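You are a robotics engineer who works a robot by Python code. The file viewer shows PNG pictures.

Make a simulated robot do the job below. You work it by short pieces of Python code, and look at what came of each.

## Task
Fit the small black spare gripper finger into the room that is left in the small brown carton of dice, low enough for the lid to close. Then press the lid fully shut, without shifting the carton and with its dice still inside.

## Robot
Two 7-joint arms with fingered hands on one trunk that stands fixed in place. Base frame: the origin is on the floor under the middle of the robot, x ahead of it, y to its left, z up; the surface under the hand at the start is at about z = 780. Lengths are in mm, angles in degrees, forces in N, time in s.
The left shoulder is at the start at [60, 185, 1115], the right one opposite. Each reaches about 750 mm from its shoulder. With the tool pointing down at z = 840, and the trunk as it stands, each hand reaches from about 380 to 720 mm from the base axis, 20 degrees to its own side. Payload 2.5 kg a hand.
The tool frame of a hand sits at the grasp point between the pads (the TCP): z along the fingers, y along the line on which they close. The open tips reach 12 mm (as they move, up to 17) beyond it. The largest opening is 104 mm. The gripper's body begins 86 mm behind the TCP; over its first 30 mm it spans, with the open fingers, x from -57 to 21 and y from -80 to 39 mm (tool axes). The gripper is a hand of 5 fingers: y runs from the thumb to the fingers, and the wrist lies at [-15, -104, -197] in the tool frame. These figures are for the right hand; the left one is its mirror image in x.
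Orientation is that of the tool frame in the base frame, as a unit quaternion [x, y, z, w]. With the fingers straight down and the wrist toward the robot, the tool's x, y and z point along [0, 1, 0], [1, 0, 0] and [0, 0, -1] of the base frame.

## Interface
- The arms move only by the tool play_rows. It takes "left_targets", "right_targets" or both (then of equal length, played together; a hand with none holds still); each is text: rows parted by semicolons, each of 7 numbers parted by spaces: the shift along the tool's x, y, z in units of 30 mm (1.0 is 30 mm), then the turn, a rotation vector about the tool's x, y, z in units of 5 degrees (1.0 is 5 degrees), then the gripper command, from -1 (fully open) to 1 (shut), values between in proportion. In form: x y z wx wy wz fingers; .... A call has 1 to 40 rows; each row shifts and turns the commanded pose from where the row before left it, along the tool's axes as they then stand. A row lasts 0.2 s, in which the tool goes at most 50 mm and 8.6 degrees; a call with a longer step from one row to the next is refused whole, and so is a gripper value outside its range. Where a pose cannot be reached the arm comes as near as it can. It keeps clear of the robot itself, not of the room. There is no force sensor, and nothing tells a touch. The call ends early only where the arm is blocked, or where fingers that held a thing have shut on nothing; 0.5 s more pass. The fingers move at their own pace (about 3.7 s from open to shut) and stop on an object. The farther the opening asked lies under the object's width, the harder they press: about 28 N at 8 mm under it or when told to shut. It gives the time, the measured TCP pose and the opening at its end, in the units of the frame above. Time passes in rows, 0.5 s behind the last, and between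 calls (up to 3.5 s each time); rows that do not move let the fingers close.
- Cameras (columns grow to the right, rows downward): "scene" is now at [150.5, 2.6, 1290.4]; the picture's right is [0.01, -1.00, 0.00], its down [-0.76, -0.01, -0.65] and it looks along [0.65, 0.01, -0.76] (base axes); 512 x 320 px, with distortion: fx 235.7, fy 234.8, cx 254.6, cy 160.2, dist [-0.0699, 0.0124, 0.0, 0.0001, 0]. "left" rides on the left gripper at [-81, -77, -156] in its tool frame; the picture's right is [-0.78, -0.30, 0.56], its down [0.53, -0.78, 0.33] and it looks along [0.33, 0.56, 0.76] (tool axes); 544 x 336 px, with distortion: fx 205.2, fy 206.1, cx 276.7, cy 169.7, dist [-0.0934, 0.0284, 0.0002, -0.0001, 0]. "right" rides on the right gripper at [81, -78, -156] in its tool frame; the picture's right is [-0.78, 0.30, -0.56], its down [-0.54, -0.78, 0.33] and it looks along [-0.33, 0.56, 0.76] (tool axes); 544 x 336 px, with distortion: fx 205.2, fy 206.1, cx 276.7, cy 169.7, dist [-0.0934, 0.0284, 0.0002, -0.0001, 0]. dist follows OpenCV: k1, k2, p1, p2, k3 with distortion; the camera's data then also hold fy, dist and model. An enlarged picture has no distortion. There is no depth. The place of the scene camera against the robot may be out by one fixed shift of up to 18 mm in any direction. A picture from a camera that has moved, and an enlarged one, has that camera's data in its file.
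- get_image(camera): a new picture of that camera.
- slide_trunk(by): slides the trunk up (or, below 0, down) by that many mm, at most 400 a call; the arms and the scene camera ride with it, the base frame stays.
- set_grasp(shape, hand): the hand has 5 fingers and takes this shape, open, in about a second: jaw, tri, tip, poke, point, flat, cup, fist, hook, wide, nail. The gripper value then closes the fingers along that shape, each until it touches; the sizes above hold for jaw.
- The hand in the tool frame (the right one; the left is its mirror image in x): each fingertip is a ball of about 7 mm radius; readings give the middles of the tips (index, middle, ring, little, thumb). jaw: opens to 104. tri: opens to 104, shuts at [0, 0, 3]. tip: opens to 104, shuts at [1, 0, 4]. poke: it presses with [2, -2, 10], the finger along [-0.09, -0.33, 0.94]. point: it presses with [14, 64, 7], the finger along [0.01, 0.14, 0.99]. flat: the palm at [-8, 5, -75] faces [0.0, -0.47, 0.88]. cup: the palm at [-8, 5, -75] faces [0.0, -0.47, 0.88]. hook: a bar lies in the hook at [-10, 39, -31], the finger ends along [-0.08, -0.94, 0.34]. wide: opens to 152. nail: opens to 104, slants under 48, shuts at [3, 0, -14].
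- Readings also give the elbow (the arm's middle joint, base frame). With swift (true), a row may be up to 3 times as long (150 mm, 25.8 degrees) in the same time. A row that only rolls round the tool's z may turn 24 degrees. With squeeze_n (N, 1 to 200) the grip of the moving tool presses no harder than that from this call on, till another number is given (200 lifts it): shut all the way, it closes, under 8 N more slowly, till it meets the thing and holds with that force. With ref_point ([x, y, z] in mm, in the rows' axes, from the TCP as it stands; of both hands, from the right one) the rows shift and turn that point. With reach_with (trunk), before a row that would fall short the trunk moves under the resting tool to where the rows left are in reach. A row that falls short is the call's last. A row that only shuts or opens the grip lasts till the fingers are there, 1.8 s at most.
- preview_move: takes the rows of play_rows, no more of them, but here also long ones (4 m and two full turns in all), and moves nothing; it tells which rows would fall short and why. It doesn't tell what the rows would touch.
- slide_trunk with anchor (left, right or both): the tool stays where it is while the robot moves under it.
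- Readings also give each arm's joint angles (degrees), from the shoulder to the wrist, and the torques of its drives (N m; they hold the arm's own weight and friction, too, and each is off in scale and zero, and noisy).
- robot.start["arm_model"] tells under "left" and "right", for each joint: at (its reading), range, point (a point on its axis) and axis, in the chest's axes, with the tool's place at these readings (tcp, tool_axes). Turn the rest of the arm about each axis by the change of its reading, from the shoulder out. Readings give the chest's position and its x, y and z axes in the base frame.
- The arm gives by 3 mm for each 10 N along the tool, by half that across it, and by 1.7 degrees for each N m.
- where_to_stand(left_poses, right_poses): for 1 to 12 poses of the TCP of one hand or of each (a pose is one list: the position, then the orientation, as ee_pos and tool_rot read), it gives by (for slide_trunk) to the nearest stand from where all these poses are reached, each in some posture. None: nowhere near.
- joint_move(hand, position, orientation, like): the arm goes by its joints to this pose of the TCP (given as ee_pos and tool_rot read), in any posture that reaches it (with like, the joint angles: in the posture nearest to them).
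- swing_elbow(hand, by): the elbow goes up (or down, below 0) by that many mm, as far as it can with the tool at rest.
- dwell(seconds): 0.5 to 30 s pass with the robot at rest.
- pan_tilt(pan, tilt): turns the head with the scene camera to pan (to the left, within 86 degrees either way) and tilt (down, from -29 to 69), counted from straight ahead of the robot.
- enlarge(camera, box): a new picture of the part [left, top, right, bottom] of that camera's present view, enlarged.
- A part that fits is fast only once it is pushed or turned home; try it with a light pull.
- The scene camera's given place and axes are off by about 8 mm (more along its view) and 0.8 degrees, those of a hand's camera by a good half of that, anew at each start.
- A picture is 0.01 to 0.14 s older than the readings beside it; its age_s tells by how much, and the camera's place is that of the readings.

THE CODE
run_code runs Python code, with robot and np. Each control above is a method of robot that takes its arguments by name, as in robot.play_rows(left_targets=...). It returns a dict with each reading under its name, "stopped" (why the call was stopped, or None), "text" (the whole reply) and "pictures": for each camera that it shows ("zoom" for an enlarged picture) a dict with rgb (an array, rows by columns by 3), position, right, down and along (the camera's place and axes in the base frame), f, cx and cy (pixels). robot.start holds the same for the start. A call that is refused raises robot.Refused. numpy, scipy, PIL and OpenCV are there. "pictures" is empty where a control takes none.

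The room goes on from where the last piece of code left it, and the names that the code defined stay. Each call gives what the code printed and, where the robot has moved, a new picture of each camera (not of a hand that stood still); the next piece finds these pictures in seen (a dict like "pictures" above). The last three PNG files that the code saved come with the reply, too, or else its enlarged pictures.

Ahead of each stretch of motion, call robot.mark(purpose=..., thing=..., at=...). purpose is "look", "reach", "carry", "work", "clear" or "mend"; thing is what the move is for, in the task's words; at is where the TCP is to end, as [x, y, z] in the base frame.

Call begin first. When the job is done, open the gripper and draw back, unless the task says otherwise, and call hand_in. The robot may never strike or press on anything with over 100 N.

Request:
begin()

```text
The code runs in /workdir/runs/start0.
clock: 0.0
left_ee_pos: [402.8, 328.4, 1077.4]
left_tool_rot: [0.707, 0.707, -0.002, 0.0]
left_grip_width: 103.8
left_shape: jaw
left_fingertips: [[-6.1, 58.2, 2.2], [10.8, 58.4, 3.8], [28.4, 59.8, -0.2], [43.1, 56.3, -19.9], [-0.2, -59.2, 1.1]]
left_joint angles: [62.1, 71.7, -16.4, 112.5, 77.9, -105.0, 27.5]
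left_joint torques: [4.58, 3.59, 4.86, -0.53, -0.48, 0.72, 0.01]
left_elbow: [147.0, 438.6, 1089.4]
right_ee_pos: [491.9, -101.0, 1163.2]
right_tool_rot: [0.707, 0.707, -0.001, -0.001]
right_grip_width: 103.5
right_shape: jaw
right_fingertips: [[6.4, 58.3, 2.7], [-10.9, 59.4, 3.9], [-28.4, 59.0, -0.1], [-43.6, 56.4, -19.1], [0.0, -59.3, 2.5]]
right_joint angles: [119.7, 31.7, -78.6, 85.9, -96.9, 96.9, -126.9]
right_joint torques: [7.62, -0.23, 4.93, -1.29, -0.58, -0.48, 0.1]
right_elbow: [268.7, -310.9, 1237.0]
trunk travel left (down, up): [-670.0, 180.0]
chest position: [3.9, 0.9, 1114.6]
chest axes: [[1.0, 0.0, -0.0035], [0.0, 1.0, -0.0011], [0.0035, 0.0011, 1.0]]
head pan, tilt: [0.7, 49.4]
at 0 s; pictures: scene, right, left
```

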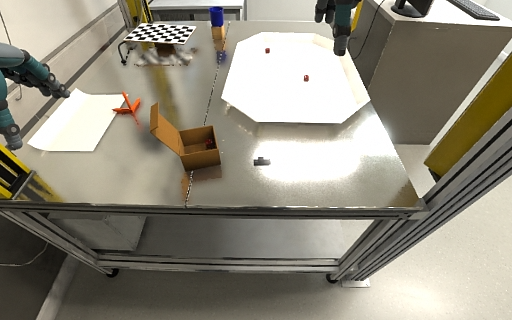

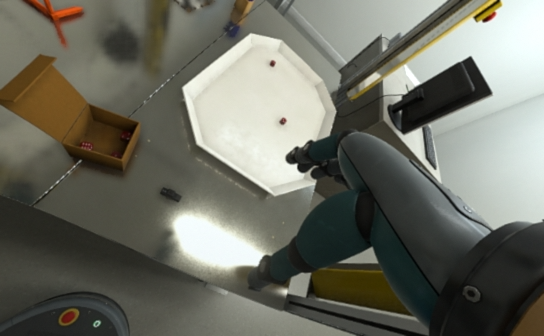

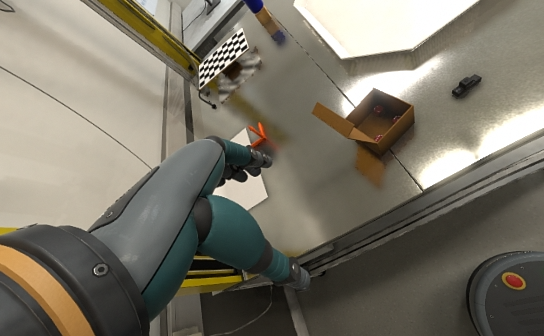

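```python
from PIL import Image
import pickle
S=robot.start
print(S.keys())
for k,p in S['pictures'].items():
    print(k,{a:b for a,b in p.items() if a!='rgb'})
print(S['arm_model'])
z1=robot.enlarge(camera='scene',box=[140,90,240,190])
z2=robot.enlarge(camera='right',box=[0,45,150,195])
z3=robot.enlarge(camera='left',box=[305,70,425,190])
for z in (z1,z2,z3):
    p=z['pictures']['zoom']; print(p['rgb'].shape,{a:b for a,b in p.items() if a!='rgb'})
```

```text
dict_keys(['stopped', 'text', 'clock', 'left_ee_pos', 'left_tool_rot', 'left_grip_width', 'left_shape', 'left_fingertips', 'left_joint angles', 'left_joint torques', 'left_elbow', 'right_ee_pos', 'right_tool_rot', 'right_grip_width', 'right_shape', 'right_fingertips', 'right_joint angles', 'right_joint torques', 'right_elbow', 'trunk travel left (down, up)', 'chest position', 'chest axes', 'head pan, tilt', 'pictures', 'arm_model'])
scene {'position': array([ 150.5,    2.6, 1290.4]), 'right': array([ 0.0121, -0.9999,  0.0011]), 'down': array([-0.762 , -0.0099, -0.6475]), 'along': array([ 0.6474,  0.007 , -0.7621]), 'f': 235.7, 'cx': 254.6, 'cy': 160.2, 'fy': 234.8, 'dist': array([-0.0699,  0.0124,  0.    ,  0.0001,  0.    ]), 'model': 'radial', 'age_s': 0.106}
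right {'position': array([ 413.5,  -21.5, 1318.4]), 'right': array([ 0.2971, -0.7763,  0.556 ]), 'down': array([-0.7777, -0.5345, -0.3307]), 'along': array([ 0.554 , -0.3342, -0.7626]), 'f': 205.2, 'cx': 276.7, 'cy': 169.7, 'fy': 206.1, 'dist': array([-0.0934,  0.0284,  0.0002, -0.0001,  0.    ]), 'model': 'radial', 'age_s': 0.099}
left {'position': array([ 326.6,  248.7, 1233.7]), 'right': array([-0.2974, -0.777 , -0.5549]), 'down': array([-0.777 ,  0.5347, -0.3323]), 'along': array([ 0.5549,  0.3324, -0.7627]), 'f': 205.2, 'cx': 276.7, 'cy': 169.7, 'fy': 206.1, 'dist': array([-0.0934,  0.0284,  0.0002, -0.0001,  0.    ]), 'model': 'radial', 'age_s': 0.1}
{'left': {'at': [62.1, 71.69, -16.43, 112.49, 77.94, -104.96, 27.47], 'range': [[-66.0, 170.0], [-23.0, 147.0], [-147.0, 147.0], [2.0, 144.0], [-164.0, 164.0], [-115.0, 115.0], [-172.0, 172.0]], 'point': [[56.1, 123.5, 0.3], [56.1, 183.7, 0.4], [78.6, 260.7, -11.4], [144.9, 438.3, -24.3], [198.1, 418.8, 37.7], [289.2, 341.4, 163.4], [322.6, 341.5, 119.6]], 'axis': [[0.0, -1.0, -0.0011], [0.4649, -0.001, 0.8854], [-0.2782, -0.9495, 0.145], [0.6747, -0.3006, -0.6741], [-0.5252, 0.446, -0.7247], [-0.3661, -0.8872, -0.2807], [-0.6065, -0.0012, 0.7951]], 'slides': [False, False, False, False, False, False, False], 'tcp': [394.8, 326.7, -33.3], 'tool_axes': [[-0.0006, 1.0, 0.0011], [1.0, 0.0006, 0.0059], [0.0059, 0.0011, -1.0]]}, 'right': {'at': [119.71, 31.67, -78.64, 85.89, -96.86, 96.88, -126.85], 'range': [[-66.0, 170.0], [-23.0, 147.0], [-147.0, 147.0], [2.0, 144.0], [-164.0, 164.0], [-115.0, 115.0], [-172.0, 172.0]], 'point': [[56.1, -126.1, 0.0], [56.1, -186.3, 0.0], [115.9, -228.8, 34.3], [262.3, -311.5, 122.9], [309.1, -258.4, 168.1], [378.5, -120.7, 247.5], [411.9, -120.6, 203.7]], 'axis': [[0.0, -1.0, -0.0011], [0.4986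, 0.001, -0.8668], [0.7377, -0.5256, 0.4237], [-0.5785, -0.1686, 0.7981], [0.4001, 0.794, 0.4577], [-0.6367, 0.6, -0.4844], [0.6065, 0.0018, -0.7951]], 'slides': [False, False, False, False, False, False, False], 'tcp': [484.1, -105.3, 50.9], 'tool_axes': [[-0.0009, 1.0, 0.0015], [1.0, 0.0009, 0.0059], [0.0059, 0.0015, -1.0]]}}
(320, 512, 3) {'position': array([ 150.5,    2.6, 1290.4]), 'right': array([ 0.0121, -0.9999,  0.0011]), 'down': array([-0.762 , -0.0099, -0.6475]), 'along': array([ 0.6474,  0.007 , -0.7621]), 'f': 735.0, 'cx': 461.5, 'cy': 224.9, 'age_s': 0.106}
(333, 544, 3) {'position': array([ 413.5,  -21.5, 1318.4]), 'right': array([ 0.2971, -0.7763,  0.556 ]), 'down': array([-0.7777, -0.5345, -0.3307]), 'along': array([ 0.554 , -0.3342, -0.7626]), 'f': 422.9, 'cx': 619.9, 'cy': 277.1, 'age_s': 0.099}
(333, 544, 3) {'position': array([ 326.6,  248.7, 1233.7]), 'right': array([-0.2974, -0.777 , -0.5549]), 'down': array([-0.777 ,  0.5347, -0.3323]), 'along': array([ 0.5549,  0.3324, -0.7627]), 'f': 538.9, 'cx': 27.5, 'cy': 277.2, 'age_s': 0.1}
at 0 s; pictures: 002_zoom.png, 003_zoom.png, 004_zoom.png
```

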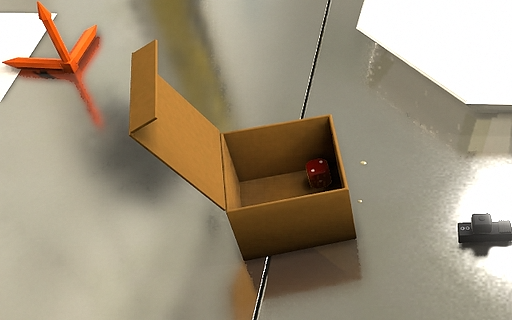

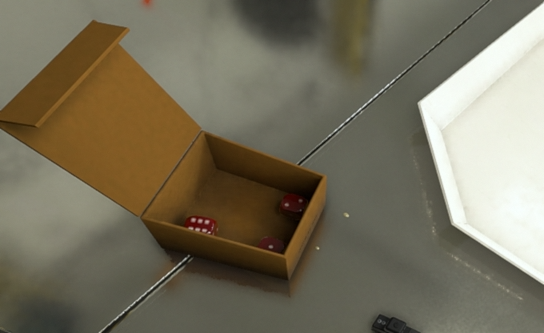

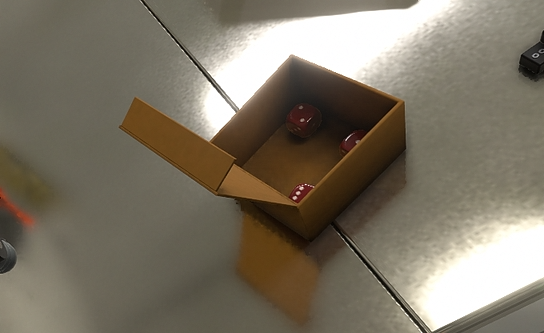

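```python
import cv2
from scipy.spatial.transform import Rotation as Rot
from scipy.optimize import least_squares
np.set_printoptions(precision=1,suppress=True)
Z={}
Z['s_box']=z1['pictures']['zoom'];Z['r_box']=z2['pictures']['zoom'];Z['l_box']=z3['pictures']['zoom']
def zoom(name,cam,box):
    Z[name]=robot.enlarge(camera=cam,box=box)['pictures']['zoom'];return Z[name]
def ray(p,u,v):
    fy=p.get('fy',p['f'])
    x,y=(u-p['cx'])/p['f'],(v-p['cy'])/fy
    if 'dist' in p:
        K=np.array([[p['f'],0,p['cx']],[0,fy,p['cy']],[0,0,1]])
        x,y=cv2.undistortPoints(np.array([[[u,v]]],float),K,np.array(p['dist']))[0,0]
    d=p['along']+x*p['right']+y*p['down'];return p['position'],d/np.linalg.norm(d)
def proj(p,X):
    d=np.array(X,float)-p['position'];z=d@p['along'];x=d@p['right']/z;y=d@p['down']/z
    if 'dist' in p:
        k=p['dist'];r2=x*x+y*y;s=1+k[0]*r2+k[1]*r2*r2;x,y=x*s,y*s
    return np.stack([p['cx']+p['f']*x,p['cy']+p.get('fy',p['f'])*y],-1)
def onz(p,u,v,z):
    o,d=ray(p,u,v);return o+d*(z-o[2])/d[2]
def tri(obs):
    A=np.zeros((3,3));b=np.zeros(3);rs=[]
    for p,u,v in obs:
        o,d=ray(p,u,v);M=np.eye(3)-np.outer(d,d);A+=M;b+=M@o;rs.append((o,M))
    X=np.linalg.solve(A,b);return X,[round(float(np.linalg.norm(M@(X-o))),1) for o,M in rs]
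def show(p,fn,s=2,gamma=1.0,pts=None,lines=None):
    im=p['rgb'].astype(np.float32)/255
    im=(im**gamma*255).astype(np.uint8)
    im=cv2.resize(im,None,fx=s,fy=s,interpolation=cv2.INTER_CUBIC)
    f=lambda X:tuple(int(round(c)) for c in (proj(p,X)+.5)*s-.5)
    if pts is not None:
        for X in pts: cv2.circle(im,f(X),3,(0,255,0),1)
    if lines is not None:
        for a,b in lines: cv2.line(im,f(a),f(b),(0,255,255),1,cv2.LINE_AA)
    Image.fromarray(im).save(fn)
zoom('s_f','scene',[240,147,284,175]);zoom('r_f','right',[148,180,194,208]);zoom('l_f','left',[443,72,489,100])
for k in ('s_f','r_f','l_f'):
    show(Z[k],k+'.png',2,0.6); print(Z[k]['f'])
```

```text
2687.4
2248.6
2105.9
at 0 s; pictures: s_f.png, r_f.png, l_f.png
```

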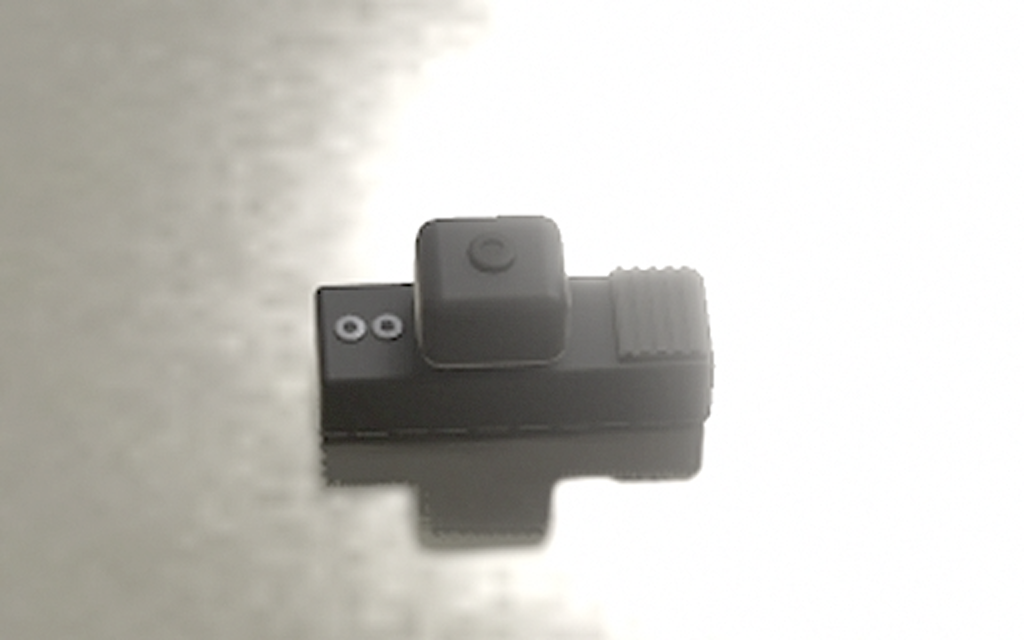

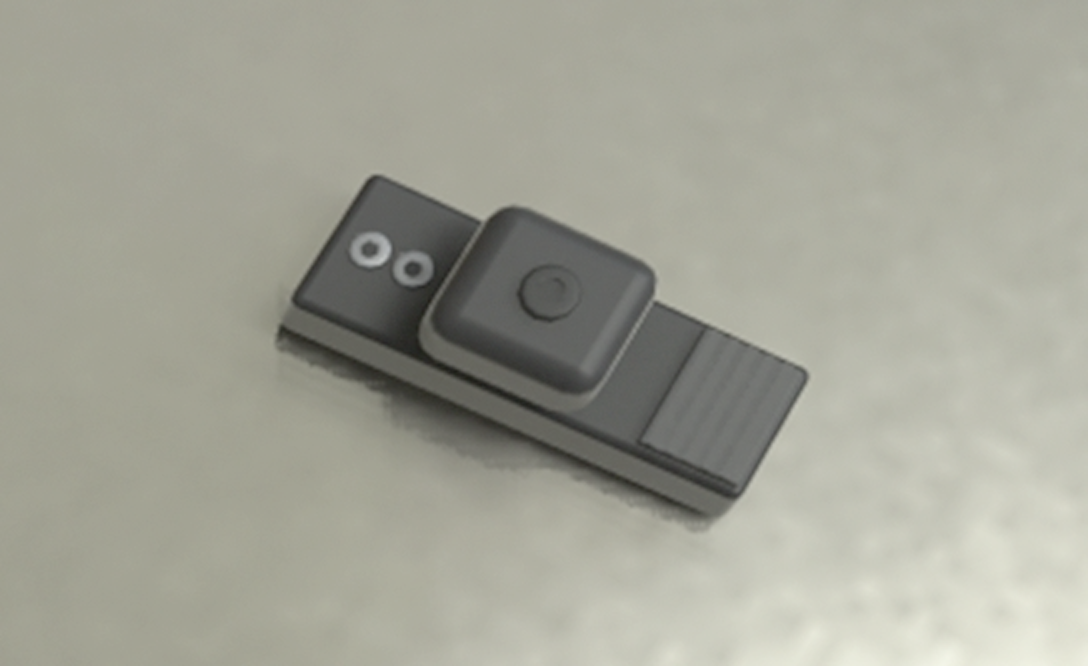

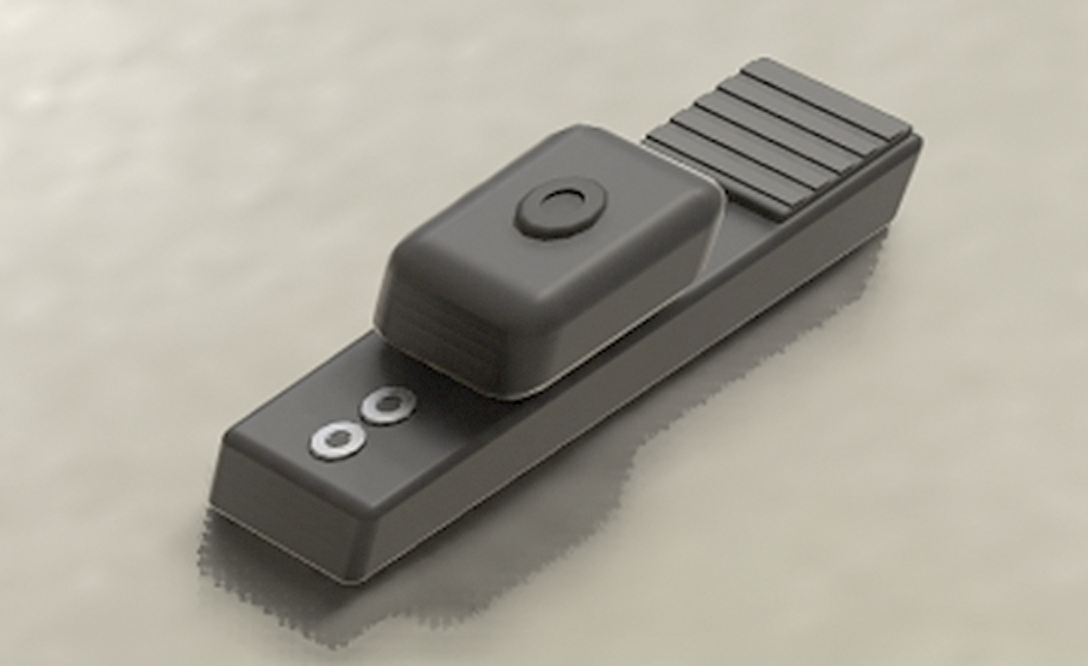

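```python
zoom('s_b','scene',[145,98,228,176]);zoom('r_b','right',[55,98,148,175]);zoom('l_b','left',[338,84,420,160])
for k in ('s_b','r_b','l_b'):
    show(Z[k],k+'.png',3,0.6); print(Z[k]['f'])
```

```text
945.0
822.7
849.0
at 0 s; pictures: s_b.png, r_b.png, l_b.png
```

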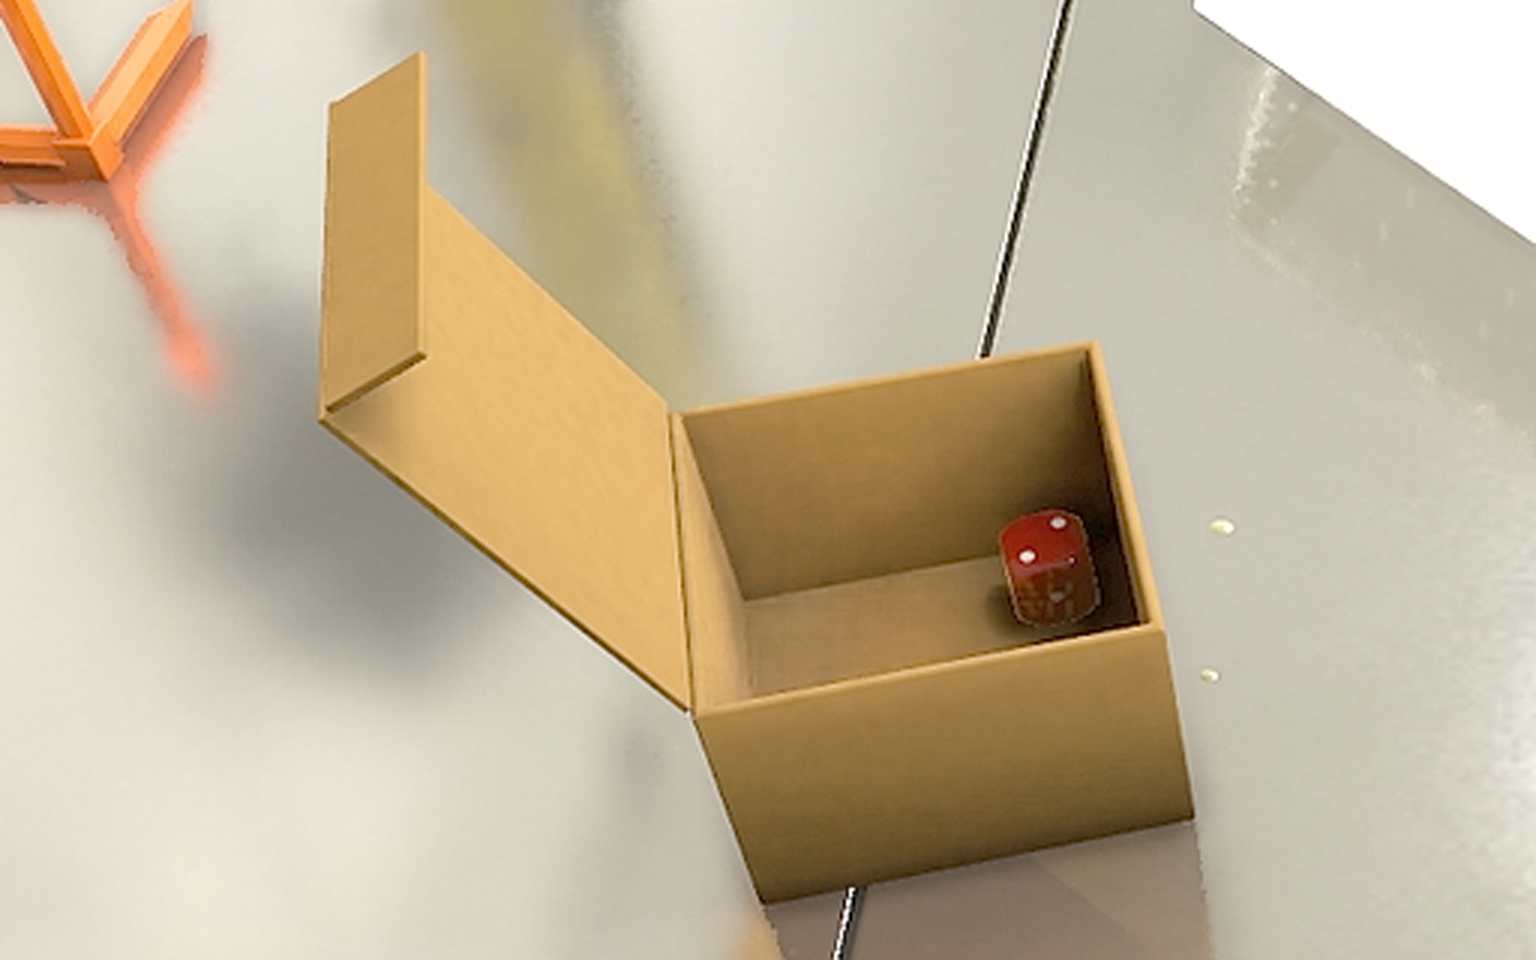

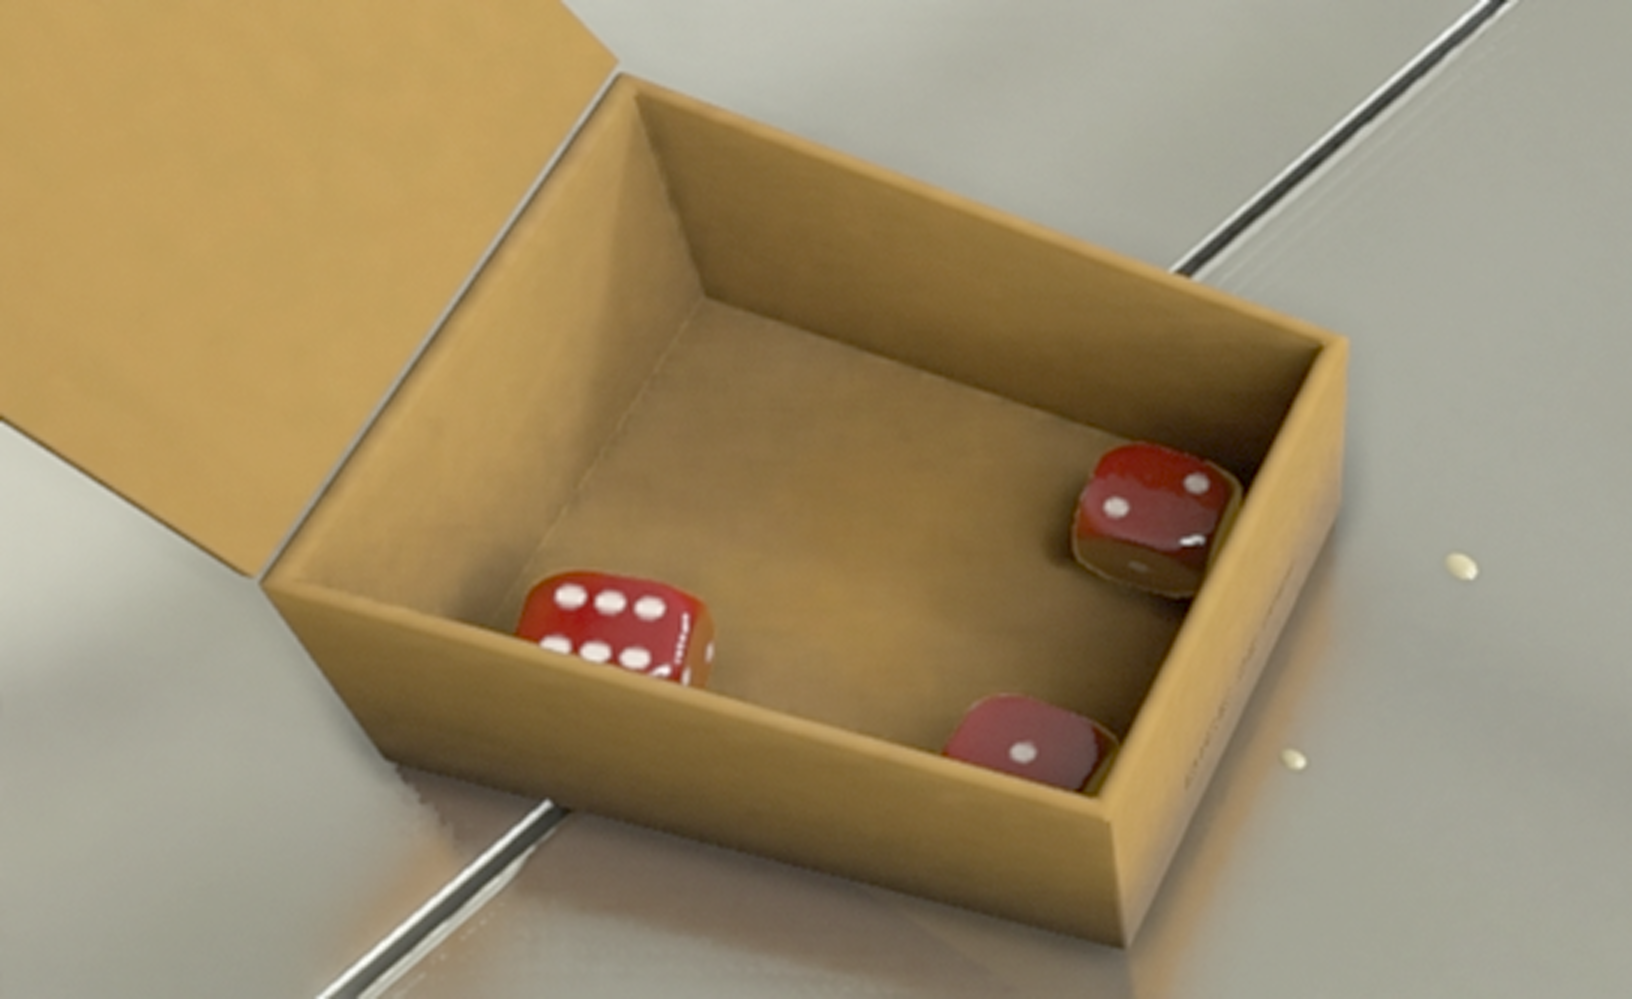

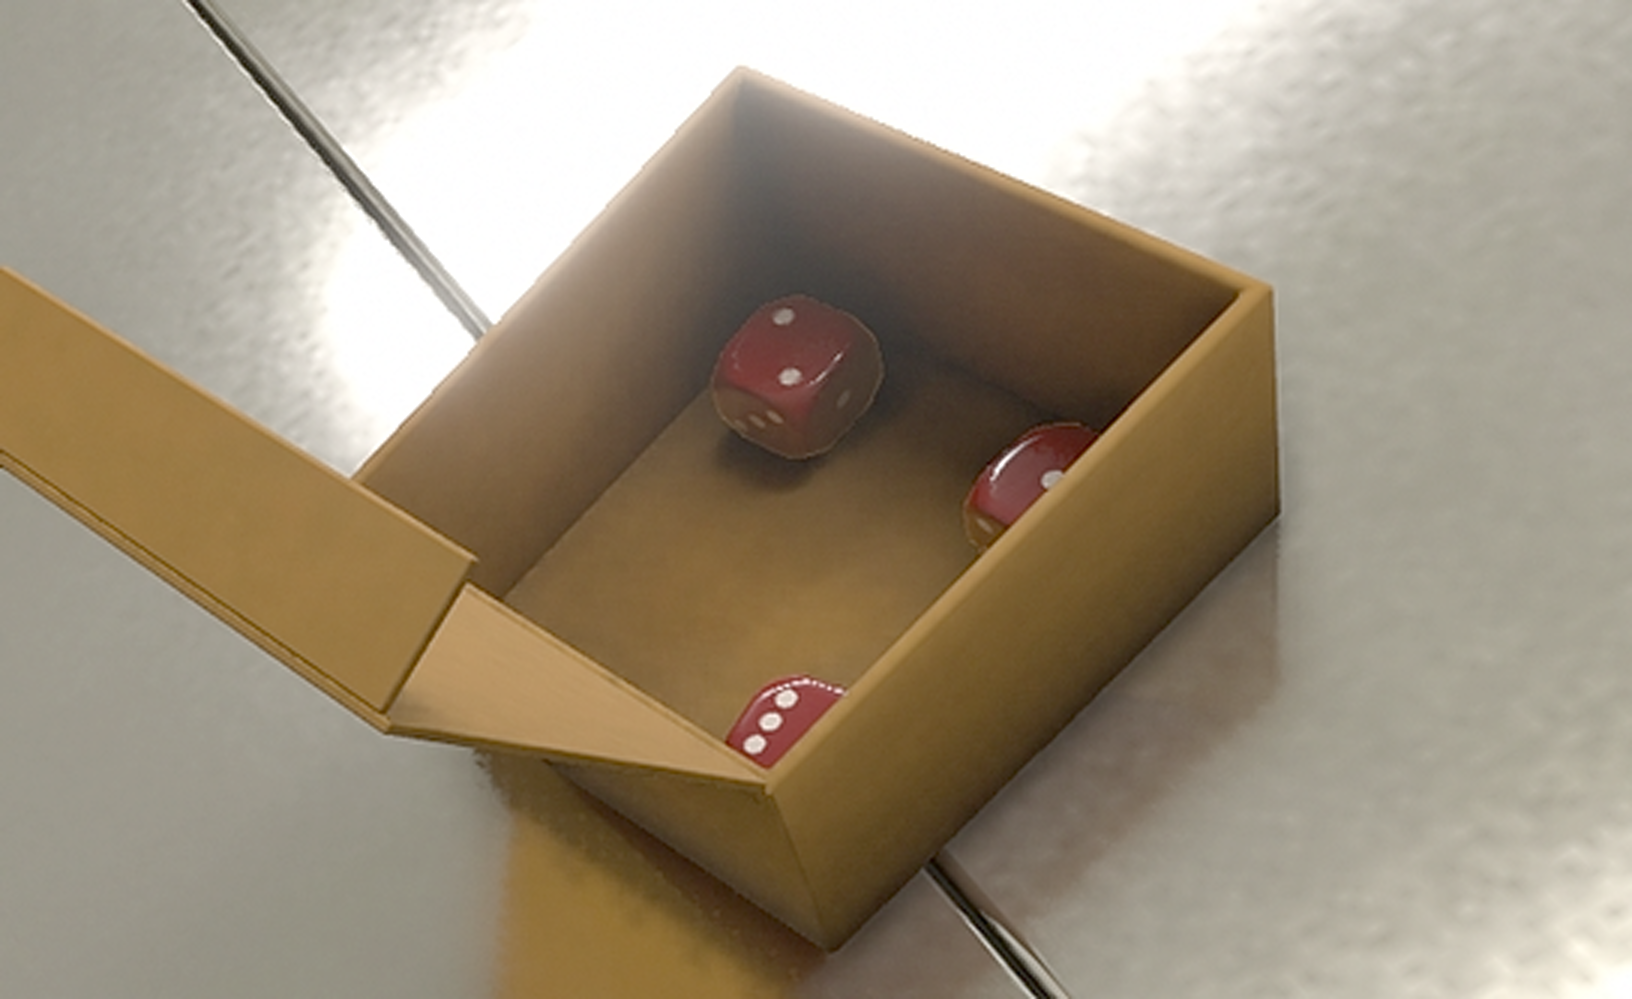

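```python
def O(k,u,v,s): return (Z[k],(u+.5)/s-.5,(v+.5)/s-.5)
obs={
'HN':[O('s_b',694,716,3),O('r_b',260,585,3),O('l_b',772,797,3)],
'HF':[O('s_b',673,413,3),O('r_b',622,71,3)],
'FN':[O('s_b',1164,630,3),O('r_b',1111,818,3),O('l_b',1273,287,3)],
'FF':[O('s_b',1098,341,3),O('r_b',1348,339,3),O('l_b',741,66,3)],
'HNb':[O('s_b',763,904,3),O('r_b',386,757,3),O('l_b',833,952,3)],
'FNb':[O('s_b',1194,819,3),O('r_b',1126,947,3),O('l_b',1280,513,3)],
'HFin':[O('s_b',745,600,3),O('r_b',706,296,3)],
'p2a':[O('s_b',1058,523,3),O('r_b',1196,484,3),O('l_b',783,316,3)],
'p2b':[O('s_b',1027,556,3),O('r_b',1116,507,3),O('l_b',790,376,3)],
'p1':[O('r_b',1022,752,3),O('l_b',1052,480,3)],
'p6':[O('r_b',610,602,3),O('l_b',770,721,3)],
'lidN':[O('s_b',320,420,3),O('l_b',386,735,3)],
'flapN':[O('s_b',421,350,3),O('l_b',472,557,3),O('r_box',37,125,1)],
'flapF':[O('s_b',421,52,3),O('l_box',135,97,1),O('r_box',128,27,1)],
'lidF':[O('s_b',329,104,3),O('l_box',120,126,1),O('r_box',93,20,1)],
'crumb1':[O('s_b',1221,526,3),O('r_b',1461,567,3)],
'crumb2':[O('s_b',1209,676,3),O('r_b',1293,759,3)],
'sc1':[O('s_f',350,327,2),O('r_f',370,249,2),O('l_f',338,440,2)],
'sc2':[O('s_f',388,325,2),O('r_f',413,269,2),O('l_f',388,405,2)],
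'knob':[O('s_f',491,248,2),O('r_f',551,291,2),O('l_f',563,201,2)],
'fLN':[O('s_f',324,380,2),O('r_f',294,301,2),O('l_f',368,517,2)],
'fLF':[O('s_f',317,288,2),O('r_f',374,175,2),O('l_f',225,436,2)],
'fRN':[O('s_f',712,365,2),O('r_f',738,496,2),O('l_f',923,138,2)],
'fLNb':[O('s_f',324,436,2),O('r_f',281,325,2),O('l_f',354,584,2)],
'fRNb':[O('s_f',706,421,2),O('r_f',714,517,2),O('l_f',891,224,2)],
}
for k,o in obs.items():
    X,e=tri(o); h=[a for a in o if a[0]['position'][0]>200]
    print(k,X,e, tri(h) if len(h)>1 else '')
```

```text
HN [527.3 196.  849.6] [7.5, 1.1, 7.4] (array([528.1, 199.5, 837.6]), [1.7, 1.7])
HF [616.6 214.8 860.5] [0.5, 0.5] 
FN [555.5 101.1 847.2] [6.6, 2.2, 6.2] (array([557. , 101.6, 835.7]), [0.8, 0.8])
FF [651.4 127.7 843.7] [6.5, 1.4, 6.2] (array([654.4, 128.7, 833.3]), [1.5, 1.5])
HNb [527.8 196.  786.4] [7.2, 1.4, 7.2] (array([528.7, 199.3, 772.7]), [1.5, 1.5])
FNb [555.2 101.5 784.1] [6.7, 2.5, 6.5] (array([557. , 101.9, 770.1]), [0.8, 0.8])
HFin [614.5 211.1 802.4] [0.1, 0.1] 
p2a [629.3 139.8 805.4] [6.6, 1.8, 6.2] (array([632.2, 141.2, 793.5]), [1.1, 1.1])
p2b [617.5 145.7 806. ] [6.7, 1.7, 6.4] (array([620.2, 147.2, 793.9]), [1.2, 1.2])
p1 [572.2 129.3 794.7] [0.9, 0.9] (array([572.2, 129.3, 794.7]), [0.9, 0.9])
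p6 [561.4 186.7 795.9] [1.3, 1.3] (array([561.4, 186.7, 795.9]), [1.3, 1.3])
lidN [516.7 238.5 941.8] [7.1, 7.1] 
flapN [523.9 218.9 952.7] [6.7, 6.4, 0.4] (array([523.9, 222.4, 945.9]), [1.8, 1.8])
flapF [616.2 245.8 949.7] [6.4, 6.3, 1.3] (array([617. , 249.2, 944. ]), [2.6, 2.6])
lidF [610.6 265.2 941.2] [6.3, 6.3, 1.1] (array([611.6, 268.9, 935.2]), [2.5, 2.5])
crumb1 [643.9  99.8 799. ] [1.4, 1.4] 
crumb2 [593.9  97.9 799.5] [1.1, 1.1] 
sc1 [558.7   6.5 795. ] [6.6, 3.8, 6.1] (array([561. ,   3.9, 780.1]), [0.1, 0.1])
sc2 [559.    1.9 795. ] [6.7, 3.9, 6.1] (array([561.4,  -0.7, 780. ]), [0.2, 0.2])
knob [559.7 -10.4 808.7] [6.5, 4.0, 5.9] (array([562.2, -13.6, 794.1]), [0.3, 0.3])
fLN [550.9   9.5 794.3] [6.8, 4.0, 6.2] (array([553.,   7., 779.]), [0.3, 0.3])
fLF [566.   10.5 793.6] [6.6, 3.7, 6.1] (array([568.5,   8. , 778.7]), [0.1, 0.1])
fRN [553.8 -37.2 794.5] [6.6, 4.4, 6.0] (array([556.4, -41.4, 778.7]), [0.5, 0.5])
fLNb [550.5   9.6 784.5] [6.6, 3.8, 6.0] (array([552.6,   7.1, 769.4]), [0.2, 0.2])
fRNb [553.4 -36.8 784.4] [6.6, 4.3, 6.1] (array([555.9, -40.9, 768.3]), [0.5, 0.5])
at 0 s; pictures: none, as the robot has not moved
```

```python
zoom('r_d','right',[250,50,310,135]);zoom('s_d','scene',[255,40,320,88]);zoom('r_lid','right',[0,48,95,150])
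for k in ('r_d','s_d','r_lid'):
    show(Z[k],k+'.png',3,0.8); print(Z[k]['f'])
```

```text
771.7
1490.9
619.4
at 0 s; pictures: r_d.png, s_d.png, r_lid.png
```

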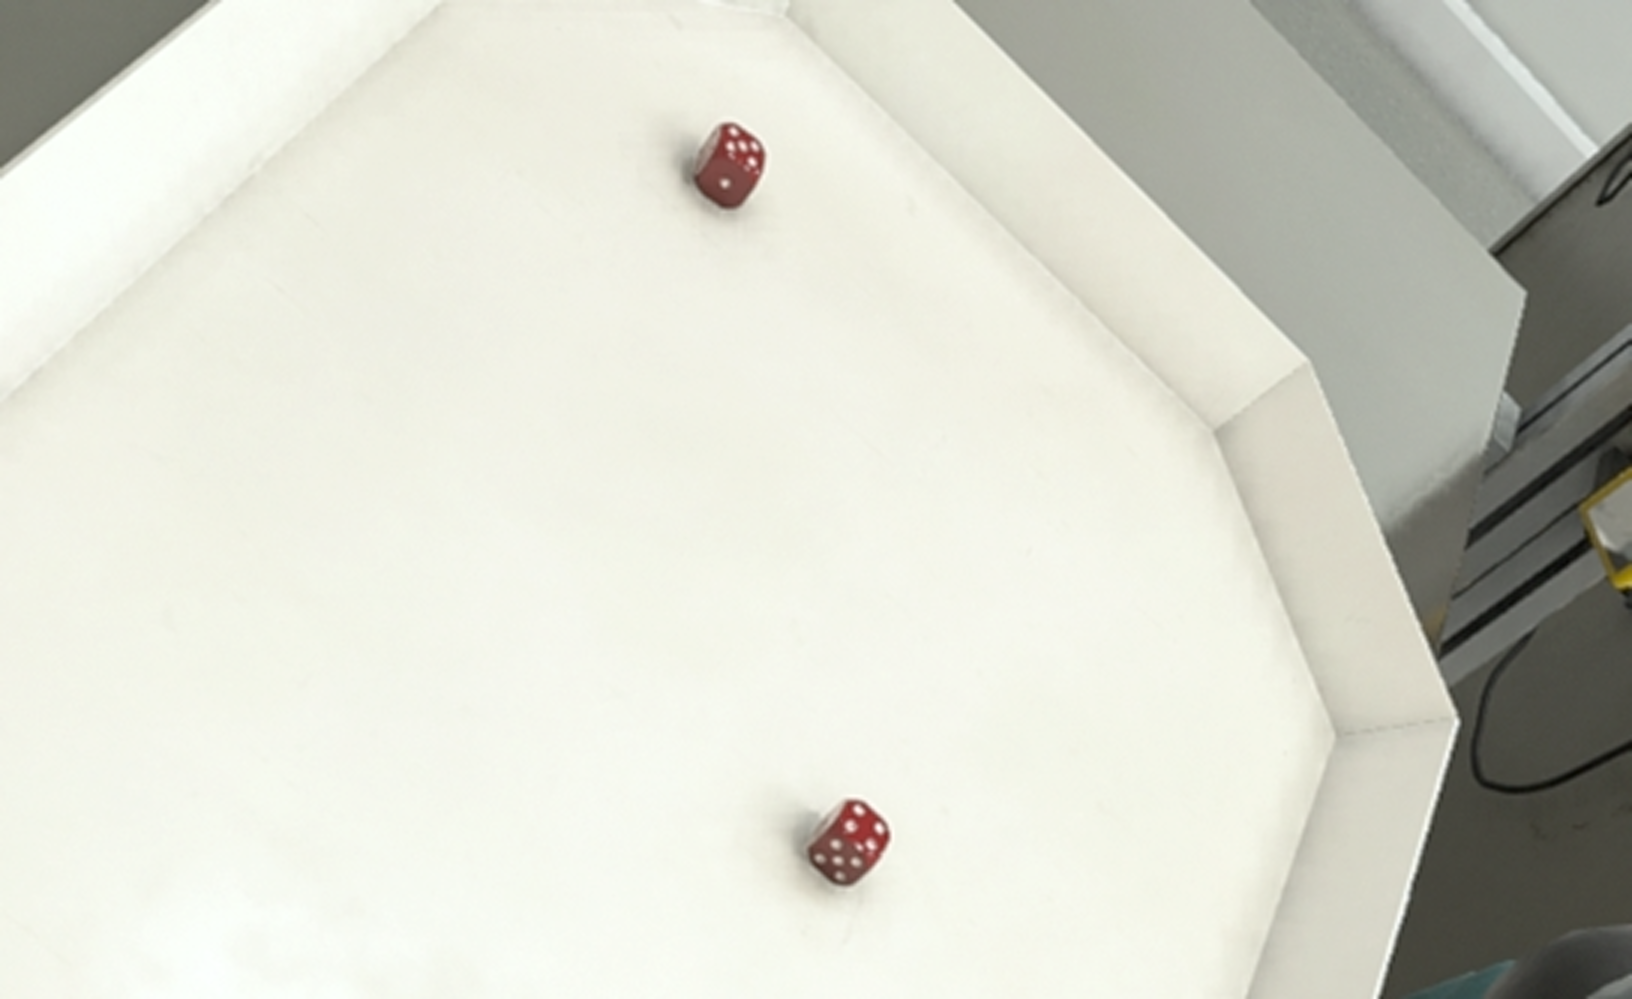

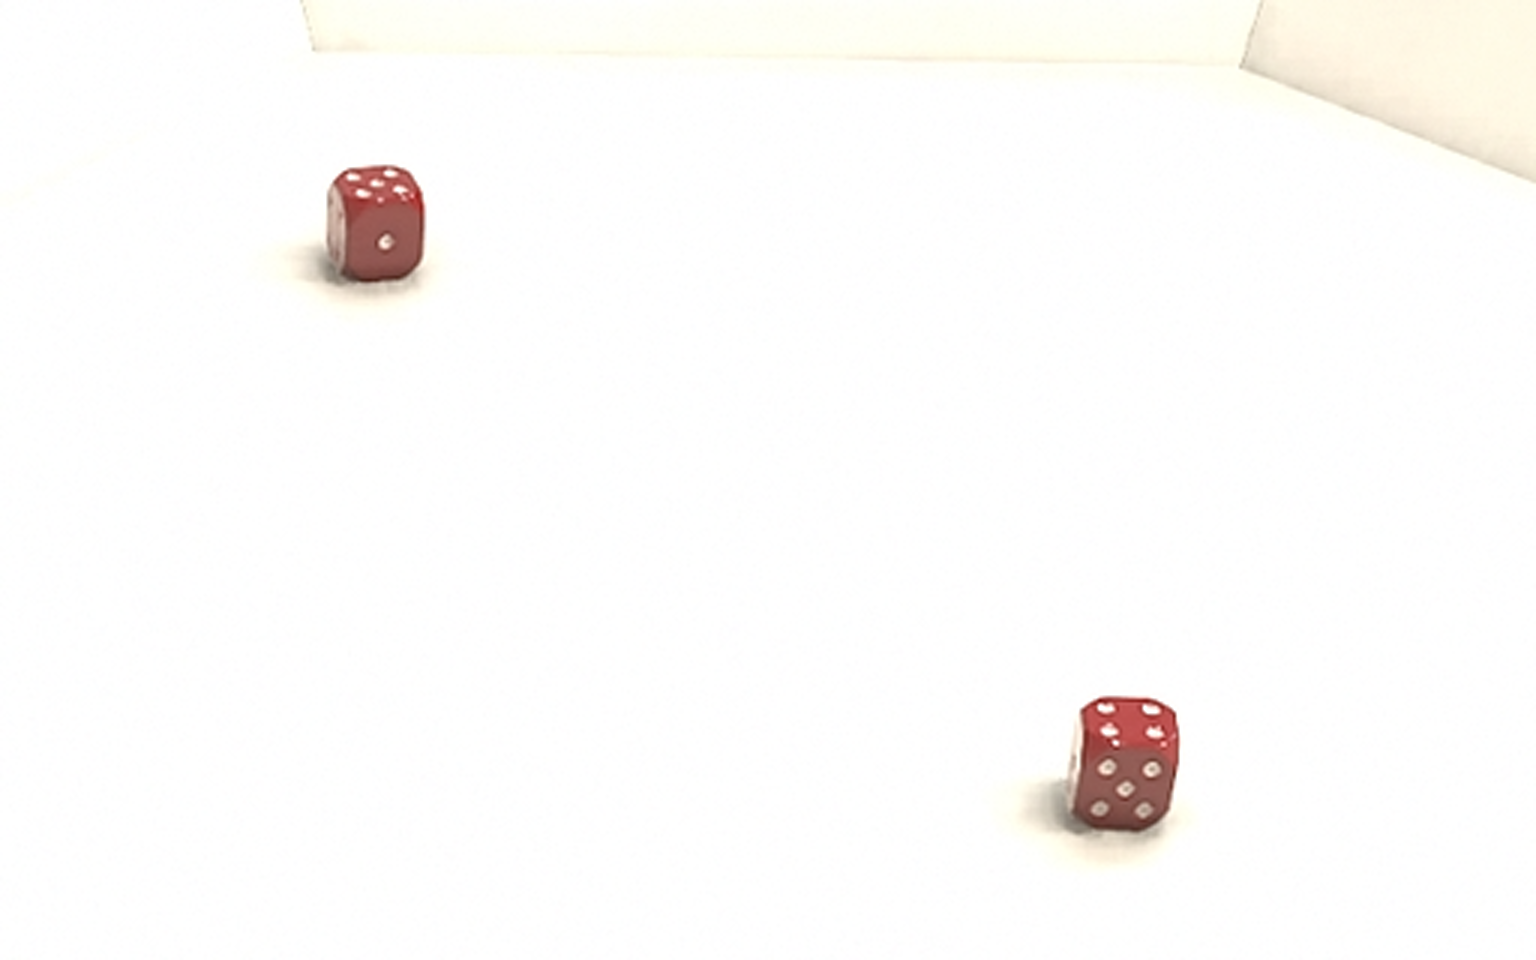

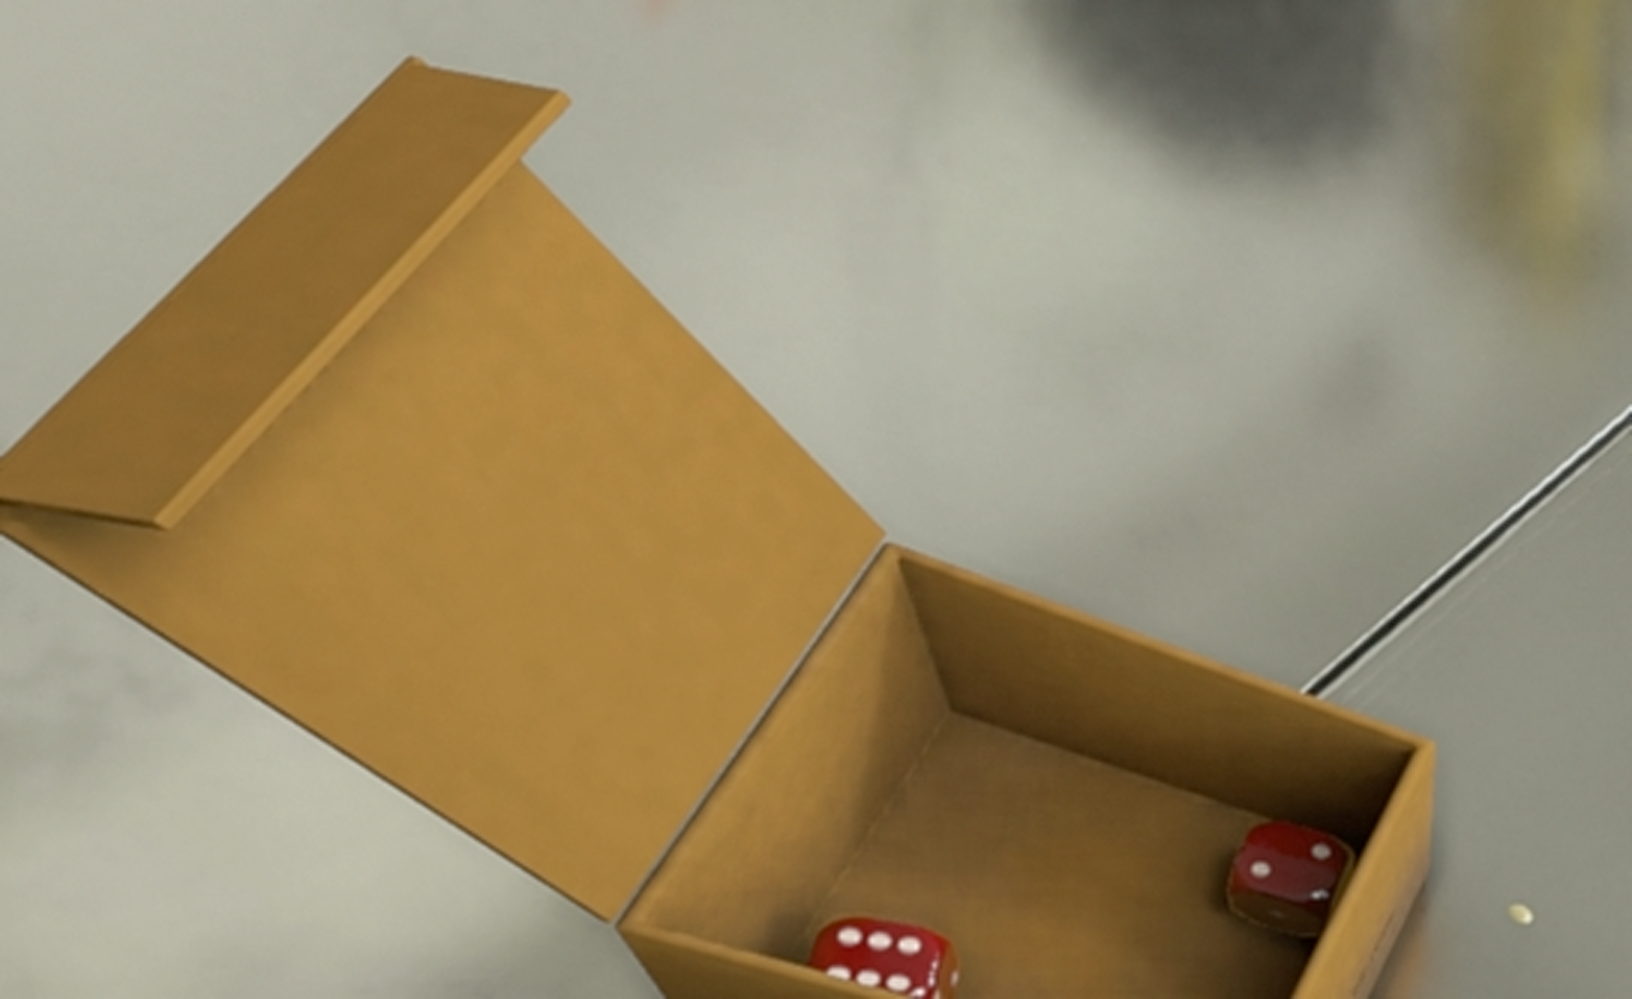

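```python
zoom('r_h','right',[225,120,400,300]);zoom('s_hr','scene',[295,0,385,60]);zoom('s_hl','scene',[0,30,110,160])
for k in ('r_h','s_hr','s_hl'):
    show(Z[k],k+'.png',2,0.6); print(Z[k]['f'])
```

```text
360.8
1120.6
528.7
at 0 s; pictures: r_h.png, s_hr.png, s_hl.png
```

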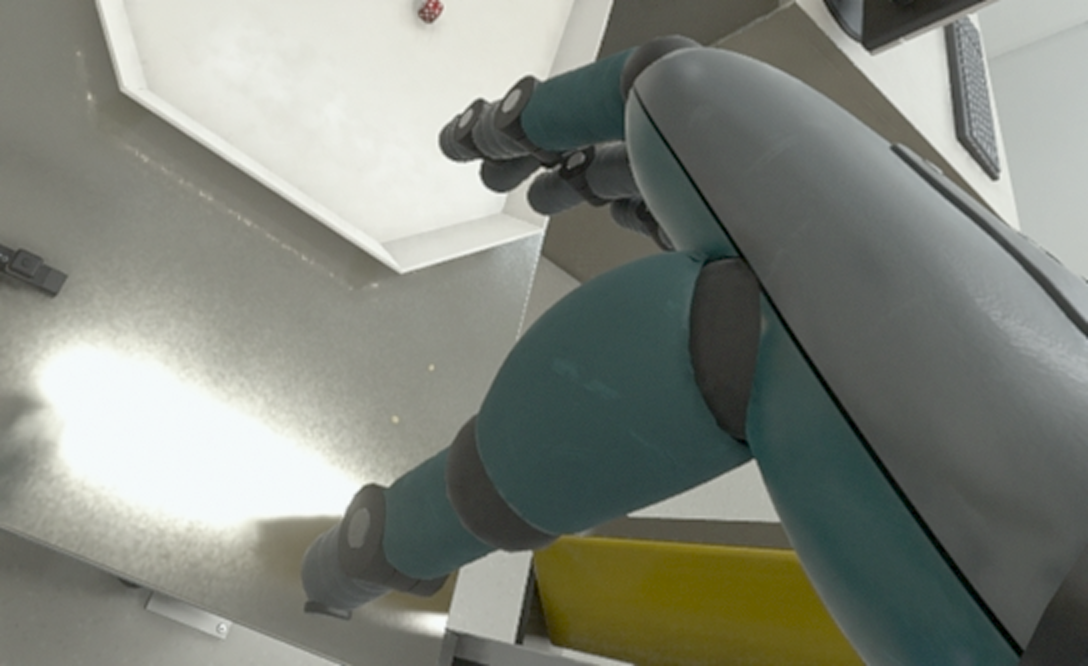

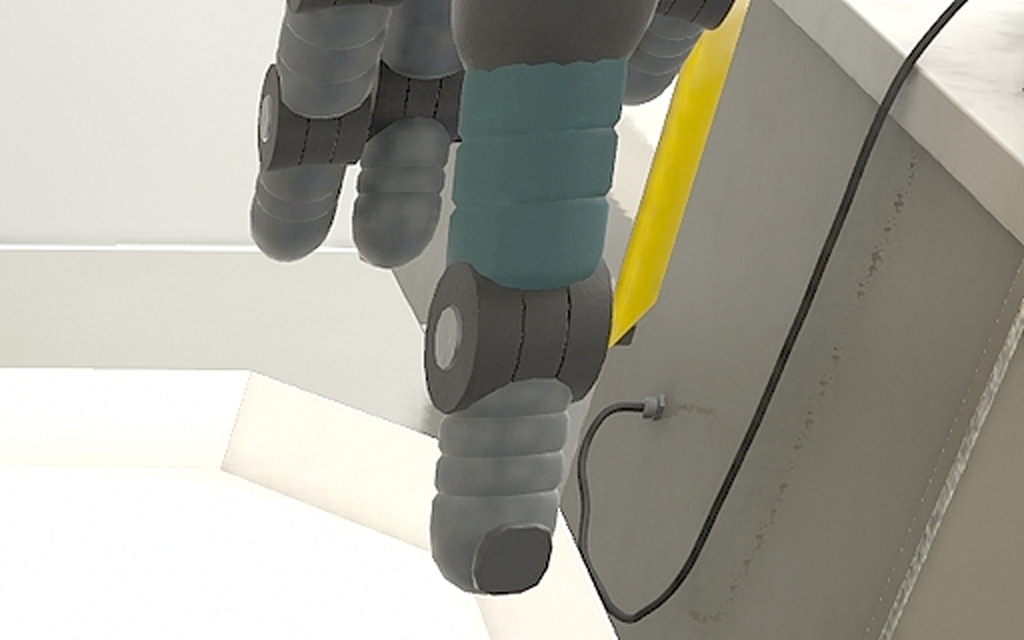

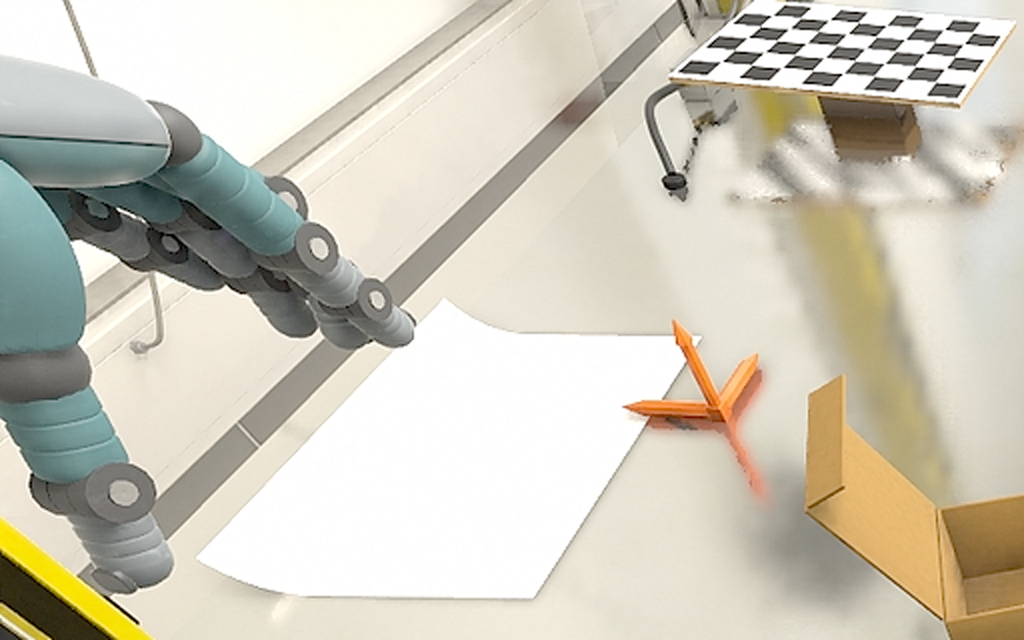

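```python
zoom('l_h','left',[215,115,325,300]);zoom('l_o','left',[190,20,290,160]);zoom('r_o','right',[20,0,110,55])
for k in ('l_h','l_o','r_o'):
    show(Z[k],k+'.png',3,0.6); print(Z[k]['f'])
```

```text
358.2
460.2
1131.5
at 0 s; pictures: l_h.png, l_o.png, r_o.png
```

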